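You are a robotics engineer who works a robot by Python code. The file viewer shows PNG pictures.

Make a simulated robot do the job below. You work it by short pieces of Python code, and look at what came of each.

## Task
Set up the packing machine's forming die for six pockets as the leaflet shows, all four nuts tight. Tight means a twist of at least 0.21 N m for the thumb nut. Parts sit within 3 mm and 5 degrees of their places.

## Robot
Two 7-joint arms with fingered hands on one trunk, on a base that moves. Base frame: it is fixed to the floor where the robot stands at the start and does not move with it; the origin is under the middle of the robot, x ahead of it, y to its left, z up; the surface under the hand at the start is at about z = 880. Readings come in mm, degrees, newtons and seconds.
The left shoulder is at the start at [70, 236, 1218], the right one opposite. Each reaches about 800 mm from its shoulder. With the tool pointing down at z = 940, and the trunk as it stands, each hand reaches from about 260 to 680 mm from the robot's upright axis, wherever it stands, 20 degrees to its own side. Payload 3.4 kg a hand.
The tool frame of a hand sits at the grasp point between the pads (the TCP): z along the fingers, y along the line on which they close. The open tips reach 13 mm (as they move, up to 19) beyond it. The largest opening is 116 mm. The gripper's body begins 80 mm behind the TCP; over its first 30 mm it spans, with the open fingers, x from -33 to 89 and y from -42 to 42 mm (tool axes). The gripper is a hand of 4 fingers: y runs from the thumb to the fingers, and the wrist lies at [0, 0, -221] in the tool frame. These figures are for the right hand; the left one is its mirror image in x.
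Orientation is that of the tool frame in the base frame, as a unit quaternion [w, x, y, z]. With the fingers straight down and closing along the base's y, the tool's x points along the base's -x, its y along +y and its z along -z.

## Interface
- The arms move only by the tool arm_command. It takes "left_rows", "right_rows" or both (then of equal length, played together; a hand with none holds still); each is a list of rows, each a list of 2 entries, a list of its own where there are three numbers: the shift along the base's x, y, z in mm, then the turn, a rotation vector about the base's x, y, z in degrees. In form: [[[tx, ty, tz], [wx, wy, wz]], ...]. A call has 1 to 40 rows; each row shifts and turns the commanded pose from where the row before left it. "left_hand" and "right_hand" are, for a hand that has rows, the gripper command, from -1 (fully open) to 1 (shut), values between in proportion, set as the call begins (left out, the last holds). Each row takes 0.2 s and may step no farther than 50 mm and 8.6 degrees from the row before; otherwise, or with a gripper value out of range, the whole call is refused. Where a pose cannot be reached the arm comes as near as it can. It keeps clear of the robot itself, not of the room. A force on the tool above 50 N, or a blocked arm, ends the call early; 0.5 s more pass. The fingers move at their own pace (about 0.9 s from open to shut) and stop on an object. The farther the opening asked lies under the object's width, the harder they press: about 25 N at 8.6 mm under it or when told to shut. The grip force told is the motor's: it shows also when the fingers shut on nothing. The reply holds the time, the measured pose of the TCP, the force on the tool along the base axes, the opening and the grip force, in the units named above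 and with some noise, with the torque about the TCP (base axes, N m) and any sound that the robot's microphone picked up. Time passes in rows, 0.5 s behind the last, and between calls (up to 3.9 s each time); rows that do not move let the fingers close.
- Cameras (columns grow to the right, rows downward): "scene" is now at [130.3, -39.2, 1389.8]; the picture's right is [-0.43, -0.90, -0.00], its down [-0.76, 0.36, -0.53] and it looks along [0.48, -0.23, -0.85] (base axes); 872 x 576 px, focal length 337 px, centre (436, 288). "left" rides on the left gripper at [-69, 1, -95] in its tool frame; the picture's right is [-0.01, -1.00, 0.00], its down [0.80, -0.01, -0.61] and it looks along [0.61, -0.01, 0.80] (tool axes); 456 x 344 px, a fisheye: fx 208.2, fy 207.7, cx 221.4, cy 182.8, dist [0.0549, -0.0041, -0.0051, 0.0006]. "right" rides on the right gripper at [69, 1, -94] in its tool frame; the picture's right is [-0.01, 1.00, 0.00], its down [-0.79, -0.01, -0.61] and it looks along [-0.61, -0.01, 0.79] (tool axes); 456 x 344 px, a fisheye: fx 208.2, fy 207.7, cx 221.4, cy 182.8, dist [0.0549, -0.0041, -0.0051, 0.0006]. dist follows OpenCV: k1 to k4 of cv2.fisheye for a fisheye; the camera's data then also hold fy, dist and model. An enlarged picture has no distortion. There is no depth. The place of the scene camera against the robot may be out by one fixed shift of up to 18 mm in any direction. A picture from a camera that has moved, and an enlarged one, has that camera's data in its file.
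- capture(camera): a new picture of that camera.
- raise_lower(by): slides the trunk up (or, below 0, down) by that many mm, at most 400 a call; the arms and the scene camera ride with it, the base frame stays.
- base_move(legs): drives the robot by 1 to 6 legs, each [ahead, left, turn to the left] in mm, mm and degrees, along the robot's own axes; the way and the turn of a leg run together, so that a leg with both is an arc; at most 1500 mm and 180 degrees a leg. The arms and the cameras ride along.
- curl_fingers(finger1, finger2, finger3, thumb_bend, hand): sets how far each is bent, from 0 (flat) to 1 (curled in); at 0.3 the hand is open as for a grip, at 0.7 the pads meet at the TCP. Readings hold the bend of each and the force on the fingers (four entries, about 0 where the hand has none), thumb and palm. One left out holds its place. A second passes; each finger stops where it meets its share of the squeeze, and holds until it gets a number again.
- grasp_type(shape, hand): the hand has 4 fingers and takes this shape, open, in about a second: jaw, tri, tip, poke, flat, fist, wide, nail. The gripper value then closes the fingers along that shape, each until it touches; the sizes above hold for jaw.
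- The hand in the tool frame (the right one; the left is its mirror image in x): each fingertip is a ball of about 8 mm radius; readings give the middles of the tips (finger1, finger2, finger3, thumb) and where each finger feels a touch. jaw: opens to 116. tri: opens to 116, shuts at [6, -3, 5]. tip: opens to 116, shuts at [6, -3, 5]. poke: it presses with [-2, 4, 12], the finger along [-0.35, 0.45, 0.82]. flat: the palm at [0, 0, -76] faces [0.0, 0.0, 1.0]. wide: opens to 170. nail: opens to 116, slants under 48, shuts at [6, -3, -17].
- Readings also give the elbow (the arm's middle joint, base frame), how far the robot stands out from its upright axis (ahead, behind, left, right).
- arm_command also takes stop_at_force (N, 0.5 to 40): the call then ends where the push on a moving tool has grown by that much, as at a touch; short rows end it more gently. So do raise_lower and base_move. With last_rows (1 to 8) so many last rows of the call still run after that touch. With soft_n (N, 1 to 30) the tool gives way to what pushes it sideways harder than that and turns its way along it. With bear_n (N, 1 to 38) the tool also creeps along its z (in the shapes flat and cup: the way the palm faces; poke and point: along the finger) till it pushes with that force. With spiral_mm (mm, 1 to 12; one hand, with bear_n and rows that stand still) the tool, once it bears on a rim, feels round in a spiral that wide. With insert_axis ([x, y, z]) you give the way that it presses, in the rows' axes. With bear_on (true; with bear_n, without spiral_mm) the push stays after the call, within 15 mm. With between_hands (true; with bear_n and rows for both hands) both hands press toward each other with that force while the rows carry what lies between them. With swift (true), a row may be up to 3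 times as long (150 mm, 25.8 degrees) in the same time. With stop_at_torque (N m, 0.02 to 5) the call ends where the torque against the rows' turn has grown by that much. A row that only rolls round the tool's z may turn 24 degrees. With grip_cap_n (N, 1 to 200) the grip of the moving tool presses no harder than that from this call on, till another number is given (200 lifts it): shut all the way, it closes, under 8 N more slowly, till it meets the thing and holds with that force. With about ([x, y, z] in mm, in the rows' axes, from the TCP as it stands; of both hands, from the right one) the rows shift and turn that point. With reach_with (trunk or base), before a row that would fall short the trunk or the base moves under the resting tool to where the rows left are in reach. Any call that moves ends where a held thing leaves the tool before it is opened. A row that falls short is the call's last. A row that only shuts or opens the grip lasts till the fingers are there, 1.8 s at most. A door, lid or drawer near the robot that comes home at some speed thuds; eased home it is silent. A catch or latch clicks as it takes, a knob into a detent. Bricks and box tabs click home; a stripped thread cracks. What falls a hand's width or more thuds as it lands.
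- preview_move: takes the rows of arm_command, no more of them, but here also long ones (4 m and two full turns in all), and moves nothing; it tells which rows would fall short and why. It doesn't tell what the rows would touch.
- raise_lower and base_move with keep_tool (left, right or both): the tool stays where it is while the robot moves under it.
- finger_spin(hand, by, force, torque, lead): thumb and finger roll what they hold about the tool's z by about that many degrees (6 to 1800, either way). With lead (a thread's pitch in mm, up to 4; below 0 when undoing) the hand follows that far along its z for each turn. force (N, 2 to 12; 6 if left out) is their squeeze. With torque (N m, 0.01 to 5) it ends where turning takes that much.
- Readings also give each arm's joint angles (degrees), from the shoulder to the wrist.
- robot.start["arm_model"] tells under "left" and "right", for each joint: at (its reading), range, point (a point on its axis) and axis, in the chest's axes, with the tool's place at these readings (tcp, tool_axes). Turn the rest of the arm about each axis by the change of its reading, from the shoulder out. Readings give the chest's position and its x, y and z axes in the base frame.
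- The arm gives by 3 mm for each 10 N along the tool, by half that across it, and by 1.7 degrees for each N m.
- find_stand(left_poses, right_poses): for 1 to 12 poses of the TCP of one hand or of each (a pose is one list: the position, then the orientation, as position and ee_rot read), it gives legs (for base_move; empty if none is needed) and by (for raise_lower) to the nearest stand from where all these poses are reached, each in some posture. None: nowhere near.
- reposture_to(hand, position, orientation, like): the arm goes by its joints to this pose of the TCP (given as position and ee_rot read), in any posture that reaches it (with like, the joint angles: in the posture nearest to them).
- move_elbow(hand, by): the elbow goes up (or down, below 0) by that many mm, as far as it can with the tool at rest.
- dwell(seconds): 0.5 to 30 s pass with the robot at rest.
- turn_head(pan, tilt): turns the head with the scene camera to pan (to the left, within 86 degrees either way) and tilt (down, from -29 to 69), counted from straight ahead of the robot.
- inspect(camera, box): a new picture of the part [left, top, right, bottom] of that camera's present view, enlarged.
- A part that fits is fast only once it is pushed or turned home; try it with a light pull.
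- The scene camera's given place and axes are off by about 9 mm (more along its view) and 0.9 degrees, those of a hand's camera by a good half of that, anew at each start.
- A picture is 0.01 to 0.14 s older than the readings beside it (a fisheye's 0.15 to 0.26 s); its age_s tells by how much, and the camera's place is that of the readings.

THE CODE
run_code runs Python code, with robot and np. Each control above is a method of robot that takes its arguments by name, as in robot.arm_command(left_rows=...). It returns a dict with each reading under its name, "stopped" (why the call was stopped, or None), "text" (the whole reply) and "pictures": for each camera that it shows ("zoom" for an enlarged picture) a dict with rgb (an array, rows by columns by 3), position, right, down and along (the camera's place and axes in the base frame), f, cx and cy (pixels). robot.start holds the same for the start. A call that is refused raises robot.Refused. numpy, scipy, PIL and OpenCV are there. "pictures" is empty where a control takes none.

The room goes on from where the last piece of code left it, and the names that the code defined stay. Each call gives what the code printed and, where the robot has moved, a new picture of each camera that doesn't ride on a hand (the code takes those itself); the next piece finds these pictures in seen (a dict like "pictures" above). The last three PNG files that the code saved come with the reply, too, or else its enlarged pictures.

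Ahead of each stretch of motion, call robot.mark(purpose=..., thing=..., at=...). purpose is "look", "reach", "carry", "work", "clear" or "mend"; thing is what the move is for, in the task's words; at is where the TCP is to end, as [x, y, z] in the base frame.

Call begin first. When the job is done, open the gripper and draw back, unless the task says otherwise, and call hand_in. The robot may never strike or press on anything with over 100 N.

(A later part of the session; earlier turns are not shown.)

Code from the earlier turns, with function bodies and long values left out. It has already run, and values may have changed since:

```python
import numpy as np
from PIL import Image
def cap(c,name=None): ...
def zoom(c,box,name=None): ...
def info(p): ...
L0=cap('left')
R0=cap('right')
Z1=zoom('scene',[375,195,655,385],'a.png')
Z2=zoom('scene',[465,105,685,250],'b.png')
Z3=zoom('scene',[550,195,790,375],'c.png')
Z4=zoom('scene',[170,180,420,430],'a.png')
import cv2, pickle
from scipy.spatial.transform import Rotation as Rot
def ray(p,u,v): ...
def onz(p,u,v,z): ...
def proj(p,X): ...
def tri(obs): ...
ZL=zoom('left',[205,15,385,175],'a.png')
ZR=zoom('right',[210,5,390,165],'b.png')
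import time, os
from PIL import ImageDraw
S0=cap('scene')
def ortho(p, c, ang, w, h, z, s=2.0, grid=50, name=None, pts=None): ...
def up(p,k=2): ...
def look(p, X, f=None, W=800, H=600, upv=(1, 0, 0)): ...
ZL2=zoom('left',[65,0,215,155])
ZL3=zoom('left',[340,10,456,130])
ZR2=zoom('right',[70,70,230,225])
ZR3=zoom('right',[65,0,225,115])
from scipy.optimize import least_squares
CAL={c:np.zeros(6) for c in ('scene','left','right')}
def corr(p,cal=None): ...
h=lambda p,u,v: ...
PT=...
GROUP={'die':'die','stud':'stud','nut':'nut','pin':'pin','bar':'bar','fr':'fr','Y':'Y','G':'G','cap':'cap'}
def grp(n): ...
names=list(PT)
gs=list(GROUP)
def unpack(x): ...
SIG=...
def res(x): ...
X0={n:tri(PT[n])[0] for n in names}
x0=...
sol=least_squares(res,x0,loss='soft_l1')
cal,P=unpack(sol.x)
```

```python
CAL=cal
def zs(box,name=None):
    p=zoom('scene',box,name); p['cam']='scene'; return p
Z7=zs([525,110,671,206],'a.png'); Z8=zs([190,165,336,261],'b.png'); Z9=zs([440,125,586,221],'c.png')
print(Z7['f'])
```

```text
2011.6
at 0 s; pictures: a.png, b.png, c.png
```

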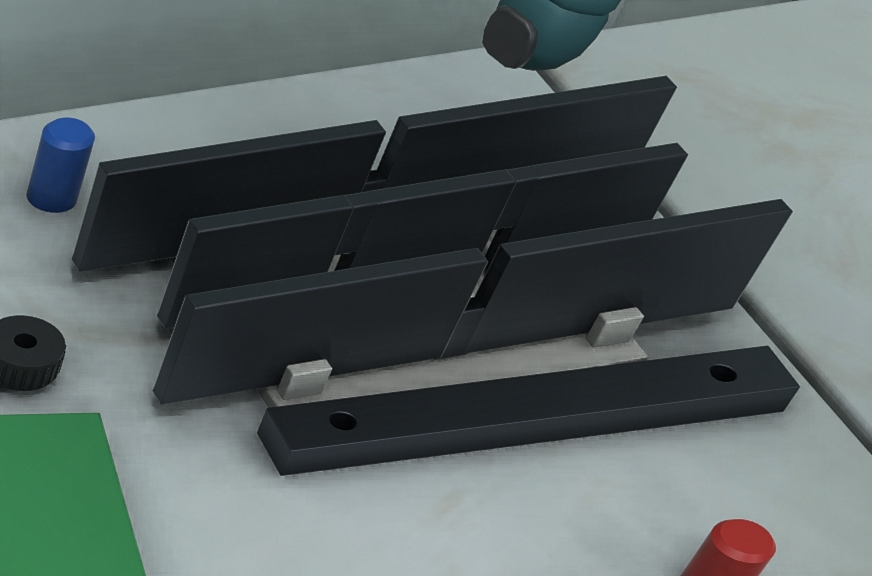

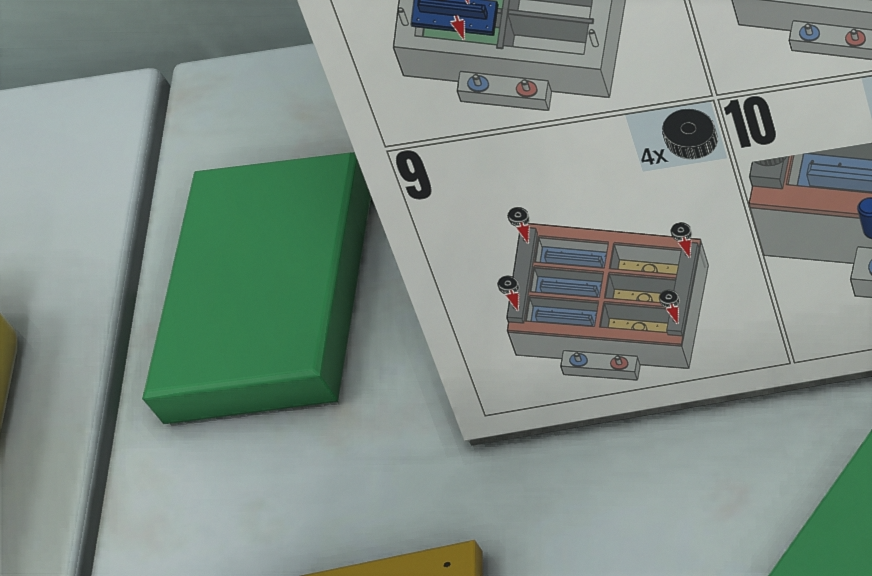

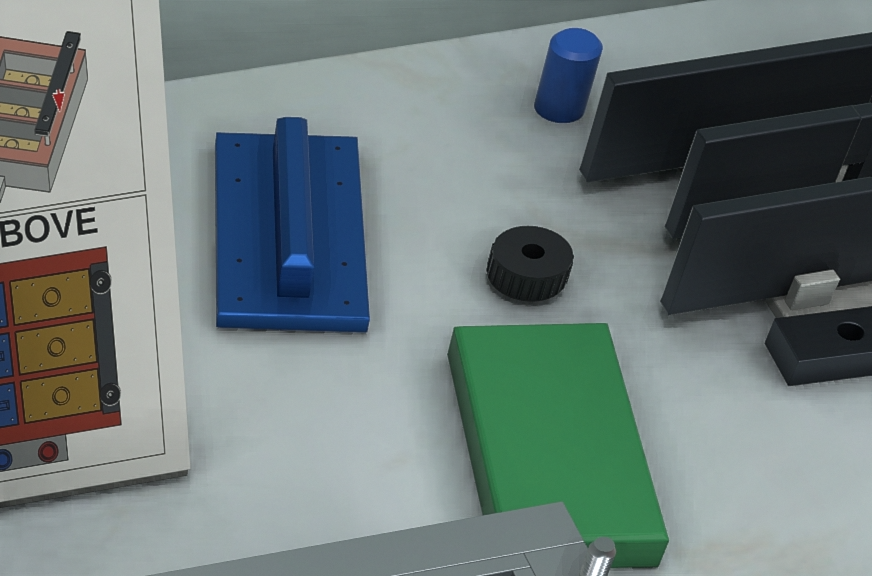

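```python
C=corr
def hgt(p,top,bot,zb):
    B=onz(C(p),*bot,zb); d=ray(C(p),*top); o=C(p)['position']
    t=((B[:2]-o[:2])@d[:2])/(d[:2]@d[:2]); return B,o+t*d
print('front div left',hgt(Z7,(193,305),(160,403),881), tri([(C(Z7),193,305),(C(ZR2),622/2,664/2)]), tri([(C(Z7),160,403),(C(ZR2),638/2,616/2)]))
zt=926
for n,pts in dict(front=[(193,305),(792,211),(782,199),(186,295),(487,262),(510,258)],mid=[(196,229),(687,154),(679,143),(189,219)],back=[(107,171),(676,86),(668,75),(100,162)]).items():
    A=np.array([onz(C(Z7),*q,zt) for q in pts]); print(n,A[:,:2].tolist(),np.linalg.norm(A[1]-A[0]),np.linalg.norm(A[2]-A[1]),np.degrees(np.arctan2(*(A[0]-A[1])[[1,0]]))-90, A[:4].mean(0))
print('green',hgt(Z8,(143,399),(163,424),878),hgt(Z8,(321,375),(338,402),878))
A=np.array([onz(C(Z8),*q,892) for q in [(143,399),(321,375),(355,152),(195,171)]]); print(A,np.linalg.norm(A[1]-A[0]),np.linalg.norm(A[3]-A[0]))
print('leaflet BL',onz(C(Z8),470,446,878),'BR',onz(C(Z9),190,476,878))
print('die h',hgt(Z1,(124,500),(130,537),878))
A=np.array([onz(C(Z1),*q,935.2) for q in [(97,145),(469,77),(603,347),(164,442)]]); print('inner',A,np.linalg.norm(A[1]-A[0]),np.linalg.norm(A[3]-A[0]))
B=onz(C(Z1),469,77,935.2); d=ray(C(Z1),454,125); o=C(Z1)['position']; print('floor',o+d*((B[:2]-o[:2])@d[:2])/(d[:2]@d[:2]))
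print('bar',hgt(Z7,(293,452),(281,475),878))
A=np.array([onz(C(Z7),*q,888.7) for q in [(293,452),(799,385),(769,346),(268,408),(343,421),(723,373)]]); print(A,np.linalg.norm(A[1]-A[0]),np.linalg.norm(A[3]-A[0]),np.linalg.norm(A[5]-A[4]))
```

```text
front div left (array([ 567.87, -517.1 ,  881.  ]), array([ 568.44, -516.57,  924.37])) (array([ 568.07, -516.04,  924.92]), [np.float64(0.12246986176113644), np.float64(0.12246986176098061)]) (array([ 566.22, -515.8 ,  882.31]), [np.float64(0.4035053753948401), np.float64(0.40350537539475084)])
front [[566.8731290515677, -514.886908232373], [520.314258490639, -748.2790513335061], [527.3363841622137, -750.0431557796265], [572.4954642362293, -515.796293939366], [543.0265143653822, -626.0962985016922], [541.4162078111754, -635.1942079239633]] 237.9908000096834 7.240325506785622 -11.281708077277457 [ 546.75 -632.25  926.  ]
mid [[602.2669990704726, -540.8449366187706], [563.2764774526412, -736.94406818402], [569.8885542365576, -738.9518694362782], [608.2135460759769, -541.8908499693139]] 199.9378157744942 6.9101971943625875 -11.245497143828203 [ 585.91 -639.66  926.  ]
back [[644.9645988811185, -530.3952764027848], [598.9969537492299, -763.3560680598115], [605.9807774696284, -765.552377825466], [650.7193190615118, -531.0778801849054]] 237.4526370635623 7.321036152370115 -11.162167647231001 [ 625.17 -647.6   926.  ]
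green (array([700.2, 188.3, 878. ]), array([700.29, 188.06, 890.32])) (array([686.12, 133.45, 878.  ]), array([686.29, 132.86, 890.98]))
[[698.36 187.34 892.  ]
 [685.13 132.53 892.  ]
 [789.73 107.14 892.  ]
 [803.16 160.6  892.  ]] 56.38131070872343 108.16145611503326
leaflet BL [648.31  96.07 878.  ] BR [ 568.67 -315.6   878.  ]
die h (array([281.85, -65.95, 878.  ]), array([281.78, -66.29, 933.28]))
inner [[ 485.06 -131.68  935.2 ]
 [ 442.04 -355.77  935.2 ]
 [ 256.33 -318.97  935.2 ]
 [ 300.17  -94.66  935.2 ]] 228.18556601082864 188.55874394592306
floor [ 441.82 -355.99  891.15]
bar (array([ 519.36, -538.12,  878.  ]), array([ 518.89, -538.5 ,  889.05]))
[[ 519.17 -538.85  888.7 ]
 [ 471.54 -732.83  888.7 ]
 [ 493.12 -738.4   888.7 ]
 [ 542.42 -544.69  888.7 ]
 [ 525.25 -565.63  888.7 ]
 [ 488.38 -711.73  888.7 ]] 199.7446060238287 23.96828529694712 150.67995277910367
at 0 s; pictures: none, as the robot has not moved
```

```python
Zb=zoom('left',[110,130,330,344]); Zb['cam']='left'; up(Zb).save('a.png'); print(Zb['f'],Zb['cx'],Zb['cy'])
Zc=zoom('right',[150,0,330,90]); Zc['cam']='right'; up(Zc).save('b.png')
zs([0,380,420,576],'c.png')
def quat(psi,tilt=None):
    R=Rot.from_euler('z',psi,degrees=True)*Rot.from_quat([0,1,0,0])
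    if tilt is not None: R=Rot.from_rotvec(np.radians(tilt))*R
    q=R.as_quat(); return [float(q[3]),float(q[0]),float(q[1]),float(q[2])]
def pose(x,y,z,psi): return [float(x),float(y),float(z)]+quat(psi)
r=robot.find_stand(right_poses=[pose(547,-632,925,-101),pose(625,-648,925,-101),pose(625,-648,1000,-101),pose(402,-232,935,-101),pose(339,-220,935,-101),pose(370,-226,935,-11)]); print(r['text'])
r=robot.find_stand(left_poses=[pose(744,147,900,-13),pose(381,-168,940,79)]); print(r['text'])
```

```text
319.3 231.4 104.9
legs: [[150.0, -225.0, 0.0]]
by: 0.0
legs: [[150.0, -75.0, 0.0], [0.0, 0.0, -15.0]]
by: -100.0
at 0 s; pictures: scene, a.png, b.png, c.png
```

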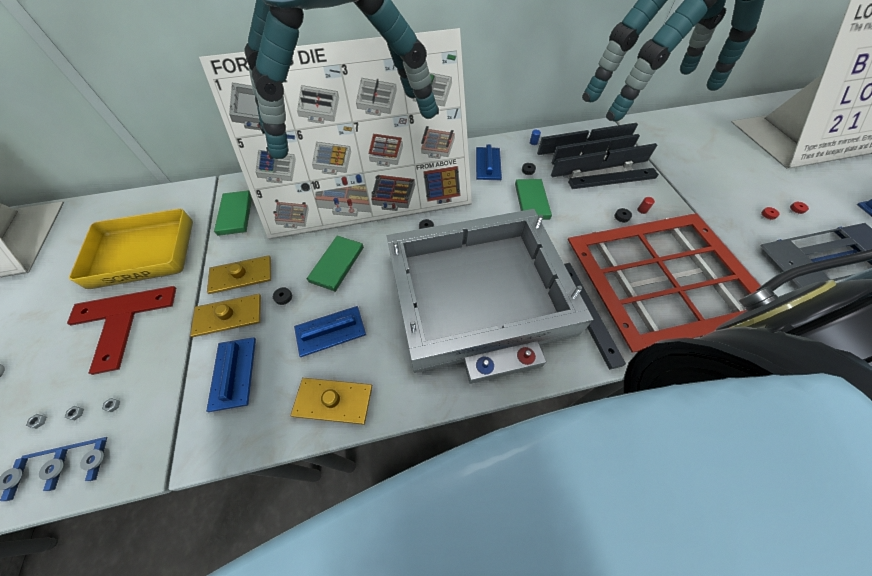

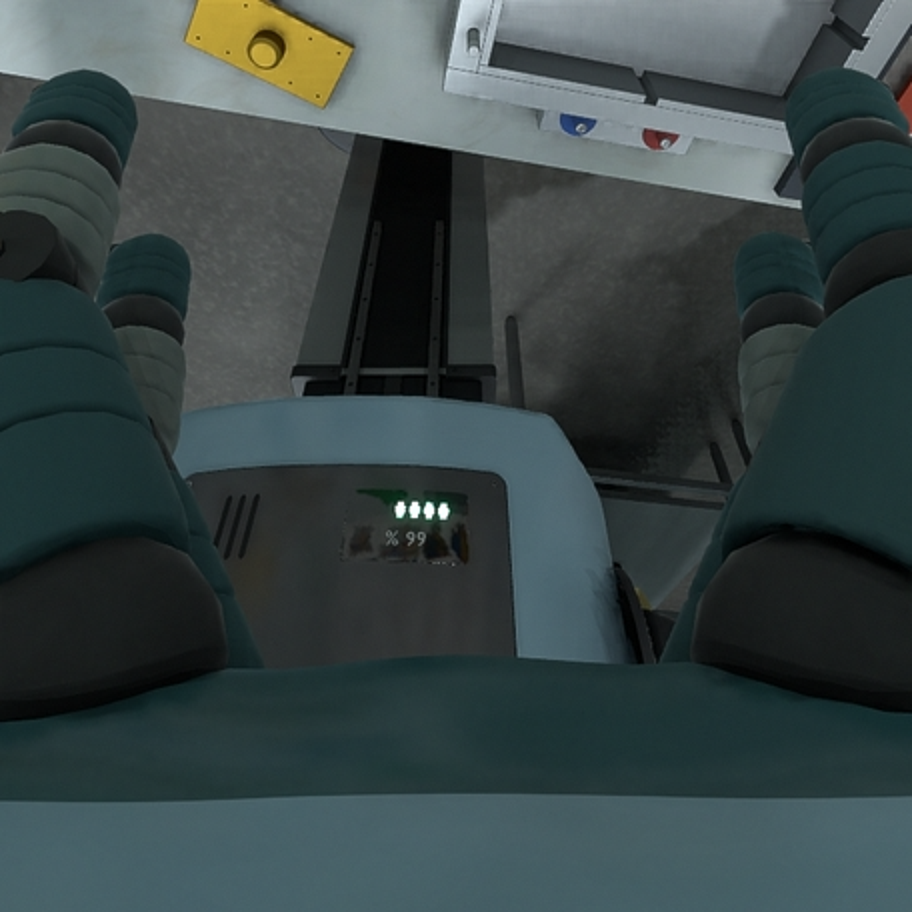

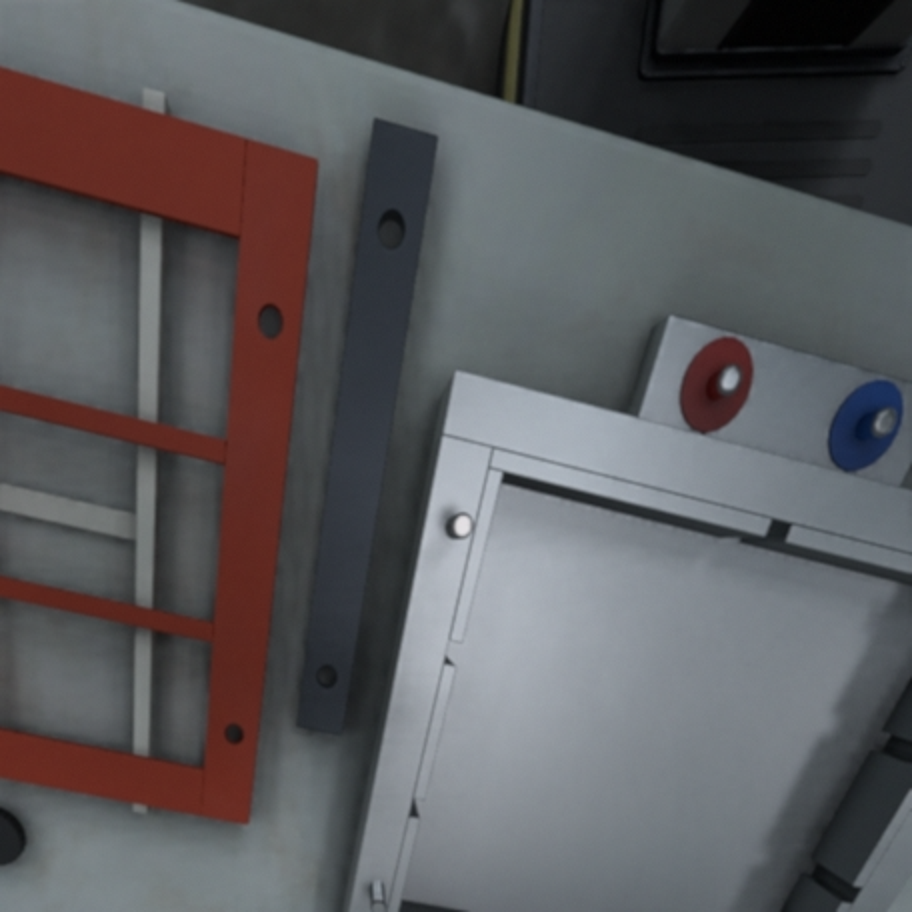

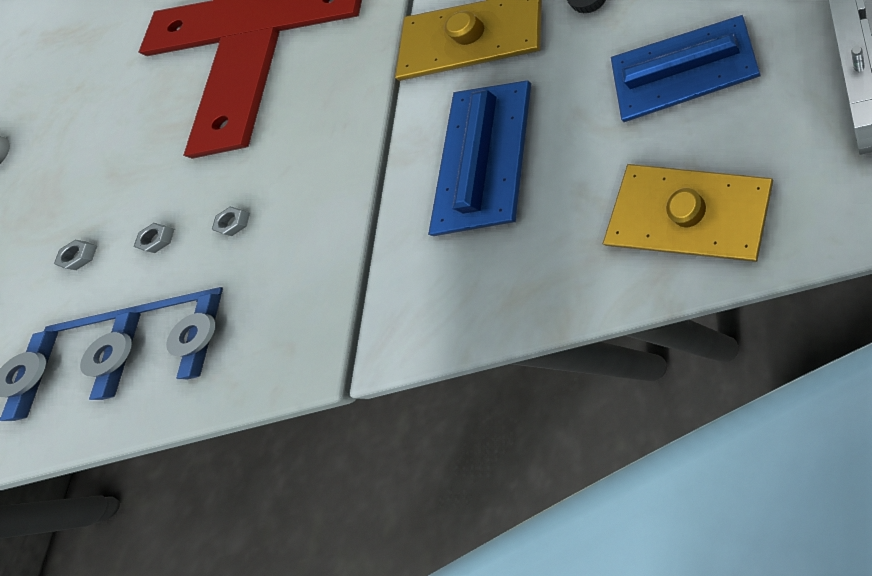

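```python
AM=robot.start['arm_model']
def _rot(a,t):
    K=np.array([[0,-a[2],a[1]],[a[2],0,-a[0]],[-a[1],a[0],0]]); return np.eye(3)+np.sin(t)*K+(1-np.cos(t))*K@K
for hnd in AM:
    m=AM[hnd]; m['_a']=np.array(m['axis'],float); m['_a']/=np.linalg.norm(m['_a'],axis=1)[:,None]; m['_p']=np.array(m['point'],float); m['_r']=np.array(m['range'],float)
def fk(hnd,q):
    m=AM[hnd]; R=np.eye(3); t=np.zeros(3); pts=[];axs=[]
    for i in range(7):
        pts.append(R@m['_p'][i]+t); axs.append(R@m['_a'][i])
        Ri=_rot(m['_a'][i],np.radians(q[i]-m['at'][i])); t=t+R@(m['_p'][i]-Ri@m['_p'][i]); R=R@Ri
    return R@np.array(m['tcp'])+t, R@np.array(m['tool_axes']).T, np.array(pts),np.array(axs)
def Rpsi(psi): return (Rot.from_euler('z',psi,degrees=True)*Rot.from_quat([0,1,0,0])).as_matrix()
def ik(hnd,p,R,q0,it=80):
    m=AM[hnd]; q=np.array(q0,float); lo,hi=m['_r'][:,0]+2,m['_r'][:,1]-2
    for k in range(it):
        t,Rt,pts,axs=fk(hnd,q); e=np.r_[p-t,300*Rot.from_matrix(R@Rt.T).as_rotvec()]
        if np.linalg.norm(e)<0.3: break
        J=np.vstack([np.cross(axs,t-pts).T,300*axs.T]); free=np.ones(7,bool)
        for _ in range(3):
            Jf=J*free; dq=Jf.T@np.linalg.solve(Jf@Jf.T+400*np.eye(6),e*min(1,80/np.linalg.norm(e)))
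            bad=((q<=lo)&(dq<0))|((q>=hi)&(dq>0))
            if not bad.any(): break
            free&=~bad
        q=np.clip(q+np.degrees(dq),lo,hi)
    return q,np.linalg.norm(e),pts
DC=np.array([370.5,-225.8]); DY=-11.0
def d2b(X,Y): 
    a=np.radians(DY); return DC+np.array([X*np.cos(a)-Y*np.sin(a),X*np.sin(a)+Y*np.cos(a)])
def b2d(p):
    a=np.radians(-DY); d=np.array(p[:2])-DC; return np.array([d[0]*np.cos(a)-d[1]*np.sin(a),d[0]*np.sin(a)+d[1]*np.cos(a)])
# reach as the robot's own planner sees it, from where it stands (nothing moves)
def prev(hnd,p,psi,st=None):
    st=st or robot.start; p0=np.array(st[hnd+'_position']); q=st[hnd+'_ee_rot']; R0=Rot.from_quat([*q[1:],q[0]])
    w=np.degrees((Rot.from_matrix(Rpsi(psi))*R0.inv()).as_rotvec())
    return robot.preview_move(**{hnd+'_rows':[[(np.array(p)-p0).tolist(),w.tolist()]]})
for p,psi in [((620,-236,895),-90),((635,-236,895),-90),((650,-236,895),-90),((620,-300,1000),-90),((250,-236,895),-90),((200,-236,895),-90),((200,-300,895),0),((280,-300,895),0),((220,0,925),-90),((260,0,925),0),((300,100,925),-90)]:
    r=prev('right',p,psi); print(p,psi,r['text'].replace('\n',' | ')[:400])
```

```text
(620, -236, 895) -90 right hand would fall short: row 1 (row 1: joint 1, 2 at its end (1 is at the shoulder); short by 92.0 mm and 18.0 degrees; another posture of the arm reaches the last pose; with reach_with the robot looks for a place from which the rows are in reach) | right fingertips at the last pose, as now bent (base frame): [[685.0, -215.0, 891.0], [685.0, -253.0, 891.0], [553.0, -253.0, 891.0], [553.0, -215
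(635, -236, 895) -90 right hand would fall short: row 1 (row 1: joint 1, 2 at its end (1 is at the shoulder); short by 106.0 mm and 21.0 degrees; another posture of the arm reaches the last pose; with reach_with the robot looks for a place from which the rows are in reach) | right fingertips at the last pose, as now bent (base frame): [[700.0, -215.0, 891.0], [700.0, -253.0, 891.0], [568.0, -253.0, 891.0], [568.0, -21
(650, -236, 895) -90 right hand would fall short: row 1 (row 1: joint 1, 2 at its end (1 is at the shoulder); short by 120.0 mm and 23.0 degrees; the last pose is in reach with the trunk moved by -50.0 mm; with reach_with the robot looks for a place from which the rows are in reach) | right fingertips at the last pose, as now bent (base frame): [[715.0, -215.0, 891.0], [715.0, -253.0, 891.0], [583.0, -253.0, 891.0], [
(620, -300, 1000) -90 right hand would fall short: row 1 (row 1: joint 1, 2 at its end (1 is at the shoulder); short by 36.0 mm and 9.0 degrees; another posture of the arm reaches the last pose; with reach_with the robot looks for a place from which the rows are in reach) | right fingertips at the last pose, as now bent (base frame): [[685.0, -279.0, 996.0], [685.0, -317.0, 996.0], [553.0, -317.0, 996.0], [553.0, -279.
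(250, -236, 895) -90 right hand would fall short: row 1 (row 1: joint 4 at its end (1 is at the shoulder); short by 155.0 mm and 38.0 degrees; the last pose is in reach with the trunk moved by 50.0 mm; with reach_with the robot looks for a place from which the rows are in reach) | right fingertips at the last pose, as now bent (base frame): [[315.0, -215.0, 891.0], [315.0, -253.0, 891.0], [183.0, -253.0, 891.0], [183.
(200, -236, 895) -90 right hand would fall short: row 1 (row 1: joint 4 at its end (1 is at the shoulder); short by 203.0 mm and 48.0 degrees; the last pose is in reach with the trunk moved by 100.0 mm; with reach_with the robot looks for a place from which the rows are in reach) | right fingertips at the last pose, as now bent (base frame): [[265.0, -215.0, 891.0], [265.0, -253.0, 891.0], [133.0, -253.0, 891.0], [133
(200, -300, 895) 0 right hand would fall short: row 1 (row 1: joint 4 at its end (1 is at the shoulder); short by 178.0 mm and 0.0 degrees; the last pose is in reach with the trunk moved by 100.0 mm; with reach_with the robot looks for a place from which the rows are in reach) | right fingertips at the last pose, as now bent (base frame): [[180.0, -232.0, 891.0], [218.0, -232.0, 891.0], [218.0, -364.0, 891.0], [180.
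(280, -300, 895) 0 every row is in reach | right fingertips at the last pose, as now bent (base frame): [[260.0, -232.0, 891.0], [298.0, -232.0, 891.0], [298.0, -364.0, 891.0], [260.0, -364.0, 891.0]]
(220, 0, 925) -90 right hand would fall short: row 1 (row 1: joint 4 at its end (1 is at the shoulder); short by 249.0 mm and 45.0 degrees; another posture of the arm reaches the last pose; with reach_with the robot looks for a place from which the rows are in reach) | right fingertips at the last pose, as now bent (base frame): [[285.0, 21.0, 921.0], [285.0, -17.0, 921.0], [153.0, -17.0, 921.0], [153.0, 21.0, 921.
(260, 0, 925) 0 right hand would fall short: row 1 (row 1: joint 1, 2 at its end (1 is at the shoulder); short by 100.0 mm and 0.0 degrees; another posture of the arm reaches the last pose; with reach_with the robot looks for a place from which the rows are in reach) | right fingertips at the last pose, as now bent (base frame): [[240.0, 68.0, 921.0], [278.0, 68.0, 921.0], [278.0, -64.0, 921.0], [240.0, -64.0, 92
(300, 100, 925) -90 right hand would fall short: row 1 (row 1: joint 1, 2 at its end (1 is at the shoulder); short by 195.0 mm and 31.0 degrees; another posture of the arm reaches the last pose; with reach_with the robot looks for a place from which the rows are in reach) | right fingertips at the last pose, as now bent (base frame): [[365.0, 121.0, 921.0], [365.0, 83.0, 921.0], [233.0, 83.0, 921.0], [233.0, 121.0, 9
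at 0 s; pictures: scene
```

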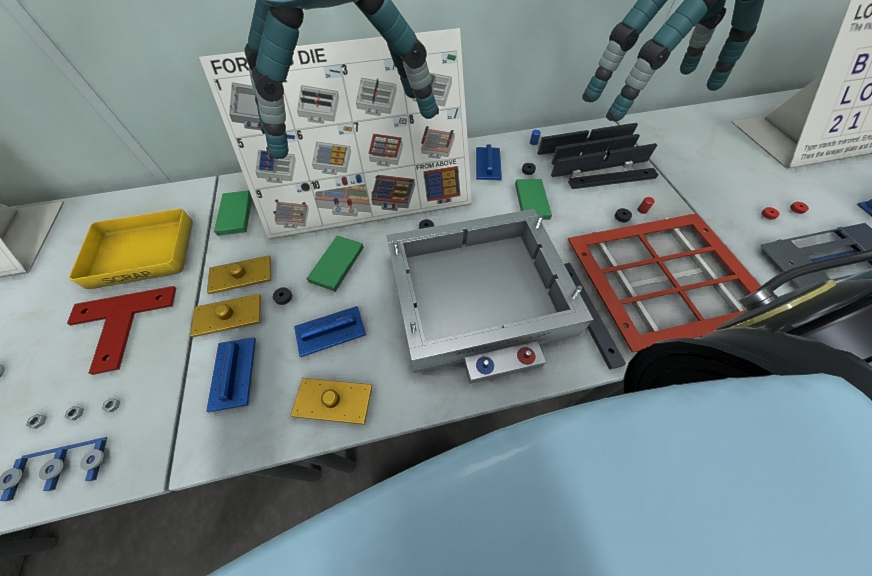

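```python
def tochest(stand,p,psi,dz=0):
    bx,by,hd=stand; Rb=Rot.from_euler('z',hd,degrees=True).as_matrix()
    return Rb.T@(np.array(p,float)-[bx,by,0])-[5,0,1219+dz], Rb.T@Rpsi(psi)
rng=np.random.default_rng(0)
def sols(hnd,stand,p,psi,n=30,dz=0):
    pc,Rc=tochest(stand,p,psi,dz); m=AM[hnd]; out=[]
    for k in range(n):
        q0=rng.uniform(m['_r'][:,0],m['_r'][:,1]); q,e,pts=ik(hnd,pc,Rc,q0)
        if e<1: out.append((np.min(np.minimum(q-m['_r'][:,0],m['_r'][:,1]-q)),q,pts[3]))
    out.sort(key=lambda a:-a[0]); return out
S1=(*d2b(-339,-67),7.0); print(S1)
np.set_printoptions(precision=0)
for nm,p,psi in [('D1',(547,-632,920),-101),('D2',(625,-648,920),-101),('die',(370,-226,930),-101),('die long',(370,-226,930),-11),('die long2',(370,-226,930),-191)]:
    print(nm)
    for mg,q,e in sols('right',S1,p,psi,40)[:7]: print('  ',round(mg),q,e)
print([onz(C(S0),*uv,0) for uv in [(316,475),(350,465)]])
```

```text
(np.float64(24.944182121013455), np.float64(-226.88477185834483), 7.0)
D1
   31 [ 59.  73. -66.  85.  82. -84.  28.] [ 162. -489.  -42.]
   28 [ 50.  72. -54.  85.  79. -87.  27.] [ 161. -487.  -55.]
   20 [  55.   73.  -60.   85.  -99.   85. -152.] [ 161. -488.  -47.]
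   14 [ 112.   71. -133.   85.  100.  -69.   27.] [ 177. -485.   25.]
   14 [ 102.   -9.  119.   85. -106.  -65.  -51.] [ 338. -216.   44.]
   13 [ 100.  -10.  116.   85. -103.  -67.  -52.] [ 339. -211.   35.]
   12 [-54. 117.  25.  85. 111. -61.  25.] [ 192. -472.   59.]
D2
   37 [ 85.  56. -98.  52.  95. -78.  14.] [ 244. -444.  -19.]
   24 [ 88.   1. 105.  53.  82.  77. 145.] [ 340. -269.  -15.]
   24 [ 78.   1.  85.  53. 103.  87. 145.] [ 335. -266.  -55.]
   23 [ 72.   2.  74.  53. 114.  92. 147.] [ 329. -270.  -76.]
   22 [ 70.   2.  71.  53. 118.  93. 147.] [ 327. -272.  -81.]
   19 [ 55.  47. -35.  52.  55. -96.  10.] [ 242. -424.  -93.]
   19 [ 100.   52. -128.   53.  115.  -70.   12.] [ 254. -436.   14.]
die
   24 [ 101.   25. -113.  120.   90.  -69.  111.] [ 323. -326.   41.]
   24 [  96.   27. -109.  120.  -93.   73.  -69.] [ 323. -333.   21.]
   24 [  96.   27. -108.  120.  -93.   74.  -69.] [ 323. -334.   17.]
   13 [  60.   28.  -76.  120. -113.  102.  -76.] [ 292. -338. -120.]
   9 [  54.   26.  -70.  120.   63. -106.  102.] [ 282. -332. -141.]
   4 [  49.   24.  -65.  120.   59. -111.   99.] [ 271. -323. -161.]
   4 [  48.   24.  -65.  120.   58. -111.   99.] [ 269. -322. -164.]
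die long
   24 [ 75.  30. -89. 120.  75. -91.  18.] [ 311. -345.  -64.]
   15 [ 123.   12. -132.  120.  108.  -47.   17.] [ 306. -268.  134.]
   13 [ 109.   22. -120.  120.  -85.   62. -159.] [ 321. -311.   73.]
   12 [  87.   29. -100.  120.  -98.   81. -160.] [ 320. -342.  -19.]
   9 [  70.   29.  -85.  120. -107.   95. -163.] [ 305. -344.  -83.]
   8 [  54.   26.  -70.  120.   63. -107.   12.] [ 282. -332. -141.]
   5 [  55.   27.  -71.  120. -116.  106. -167.] [ 284. -333. -137.]
die long2
   24 [  82.   29.  -95.  120. -101.   85.   19.] [ 317. -344.  -37.]
   15 [  63.   29.  -78.  120. -112.  100.   15.] [ 296. -340. -110.]
   13 [  94.   27. -106.  120.   86.  -75. -159.] [ 323. -335.   11.]
   12 [  90.   28. -103.  120.   84.  -79. -160.] [ 321. -339.   -6.]
   12 [  59.   28.  -75.  120. -114.  103.   14.] [ 290. -337. -123.]
[array([355., 342.,   0.]), array([336., 220.,   0.])]
at 0 s; pictures: none, as the robot has not moved
```

```python
np.set_printoptions(precision=1)
ST=robot.start; LOG=[]
def upd(r,show=True):
    global ST
    ST=r; LOG.append({k:v for k,v in r.items() if k!='pictures'})
    return r
def Rof(hnd,st=None):
    q=(st or ST)[hnd+'_ee_rot']; return Rot.from_quat([*q[1:],q[0]])
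def Pof(hnd,st=None): return np.array((st or ST)[hnd+'_position'],float)
def ypr(R):
    D=R*Rot.from_quat([0,1,0,0]).inv(); M=D.as_matrix(); psi=np.degrees(np.arctan2(M[1,0]-M[0,1],M[0,0]+M[1,1]))
    return psi,np.degrees((D*Rot.from_euler('z',-psi,degrees=True)).as_rotvec())[:2]
def brief(hnd,st=None):
    s=st or ST; psi,t=ypr(Rof(hnd,s))
    print(f"{hnd} t={s['clock']} stop={s['stopped']} p={Pof(hnd,s)} psi={psi:.1f} tilt={t} F={s[hnd+'_contact_force']} T={s[hnd+'_wrist_torque']} w={s[hnd+'_width']} g={s[hnd+'_gripper_force']}\n   q={s[hnd+'_joint angles']} elbow={s[hnd+'_elbow']} ff={s[hnd+'_finger forces']}")
robot.mark(purpose='reach',thing='first cross divider',at=[547,-632,1010])
r=upd(robot.base_move(legs=[[11,-228,7]])); print(r['text'])
```

```text
clock: 2.4
left_position: [436.3, -250.9, 1233.5]
left_ee_rot: [-0.001, -0.063, 0.998, 0.001]
left_contact_force: [0.7, 0.2, -0.1]
left_wrist_torque: [-0.01, 0.01, 0.03]
left_width: 116.1
left_gripper_force: 0.0
left_shape: jaw
left_bend: [0.3, 0.3, 0.3, 0.3]
left_finger forces: [0.1, 0.1, 0.1, 0.0, 0.0, 0.1]
left_fingertips: [[-18.1, 66.1, 5.2], [18.9, 65.9, 4.2], [18.8, -66.5, 5.4], [-19.8, -65.4, 4.8]]
left_joint angles: [122.5, -1.6, -86.0, 67.5, -60.4, 104.3, -15.9]
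left_elbow: [295.6, 10.5, 1369.4]
right_position: [421.9, -560.7, 1213.3]
right_ee_rot: [-0.001, -0.064, 0.998, 0.002]
right_contact_force: [0.1, -0.1, -0.1]
right_wrist_torque: [0.0, 0.0, -0.03]
right_width: 116.1
right_gripper_force: 0.1
right_shape: jaw
right_bend: [0.3, 0.3, 0.3, 0.3]
right_finger forces: [0.0, 0.0, 0.1, 0.1, 0.1, 0.0]
right_fingertips: [[18.6, 65.3, 5.3], [-19.5, 66.2, 4.8], [-18.8, -65.1, 5.2], [19.1, -66.6, 5.3]]
right_joint angles: [7.7, 112.3, 19.9, 109.0, 121.5, -106.9, -63.7]
right_elbow: [167.0, -698.0, 1334.9]
trunk travel left (down, up): [-725.0, 215.0]
robot x, y, heading: [24.5, -230.2, 6.9]
stands out: [501.0, 263.0, 287.0, 562.0]
chest position: [28.5, -229.2, 1218.3]
chest axes: [[0.9921, 0.1256, -0.0023], [-0.1256, 0.9921, 0.0029], [0.0026, -0.0026, 1.0]]
head pan, tilt: [-25.4, 57.7]
at 2 s; pictures: scene
```

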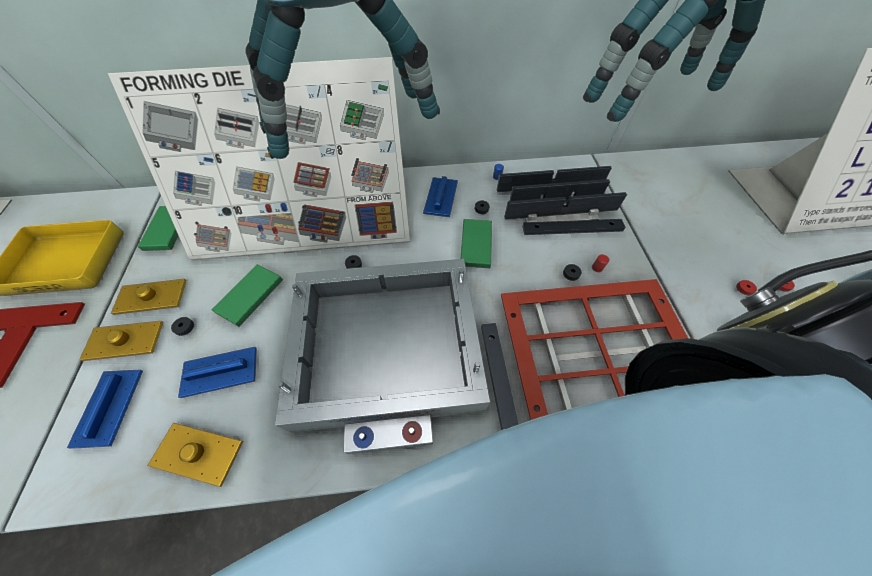

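```python
PICS={}; GID=[0]
def newg(): GID[0]+=1; return GID[0]
def snap(c,box=None,key=None,g=None):
    if box is None: r=robot.capture(camera=c); p=r['pictures'][c]
    else: r=robot.inspect(camera=c,box=[int(round(b)) for b in box]); p=r['pictures']['zoom']
    p['cam']=c; p['g']=(c,tuple(np.round(p['position'],1)))
    if key: PICS[key]=p
    return p
def sv(p,name,k=1): (up(p,k) if k>1 else Image.fromarray(p['rgb'])).save(name)
for k in 'S0 Z1 Z2 Z3 Z4 Z7 Z8 Z9 L0 ZL ZL2 ZL3 R0 ZR ZR2 ZR3'.split():
    p=globals()[k]; p['g']=(p['cam'],tuple(np.round(p['position'],1))); PICS[k]=p
sv(snap('scene',[105,55,415,260]),'a.png')
sv(snap('scene',[265,245,505,460],'S1die'),'b.png')
sv(snap('scene',[325,75,405,150]),'c.png')
snap('scene',None,'S1'); snap('left',None,'L1'); snap('right',None,'R1')
for k in ('S1','S1die','L1','R1'): info(PICS[k])
```

```text
{'position': array([ 159.6, -249.7, 1389.7]), 'right': array([-0.3, -0.9, -0. ]), 'down': array([-0.8,  0.3, -0.5]), 'along': array([ 0.5, -0.2, -0.8]), 'f': 336.8, 'cx': 436.0, 'cy': 288.0, 'age_s': 0.02, 'cam': 'scene', 'g': ('scene', (np.float64(159.6), np.float64(-249.7), np.float64(1389.7)))} (576, 872, 3)
{'position': array([ 159.6, -249.7, 1389.7]), 'right': array([-0.3, -0.9, -0. ]), 'down': array([-0.8,  0.3, -0.5]), 'along': array([ 0.5, -0.2, -0.8]), 'f': 902.3, 'cx': 572.6, 'cy': 115.2, 'age_s': 0.02, 'cam': 'scene', 'g': ('scene', (np.float64(159.6), np.float64(-249.7), np.float64(1389.7)))} (576, 872, 3)
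{'position': array([ 506.1, -241.3, 1326.1]), 'right': array([ 0.1, -1. , -0. ]), 'down': array([-0.8, -0.1,  0.6]), 'along': array([-0.6, -0.1, -0.8]), 'f': 208.2, 'cx': 221.4, 'cy': 182.8, 'fy': 207.7, 'dist': array([ 0.1, -0. , -0. ,  0. ]), 'model': 'fisheye', 'age_s': 0.191, 'cam': 'left', 'g': ('left', (np.float64(506.1), np.float64(-241.3), np.float64(1326.1)))} (344, 456, 3)
{'position': array([ 355.2, -571.2, 1308.4]), 'right': array([-0.1,  1. ,  0. ]), 'down': array([0.8, 0.1, 0.6]), 'along': array([ 0.6,  0.1, -0.8]), 'f': 208.2, 'cx': 221.4, 'cy': 182.8, 'fy': 207.7, 'dist': array([ 0.1, -0. , -0. ,  0. ]), 'model': 'fisheye', 'age_s': 0.165, 'cam': 'right', 'g': ('right', (np.float64(355.2), np.float64(-571.2), np.float64(1308.4)))} (344, 456, 3)
at 2 s; pictures: a.png, b.png, c.png
```

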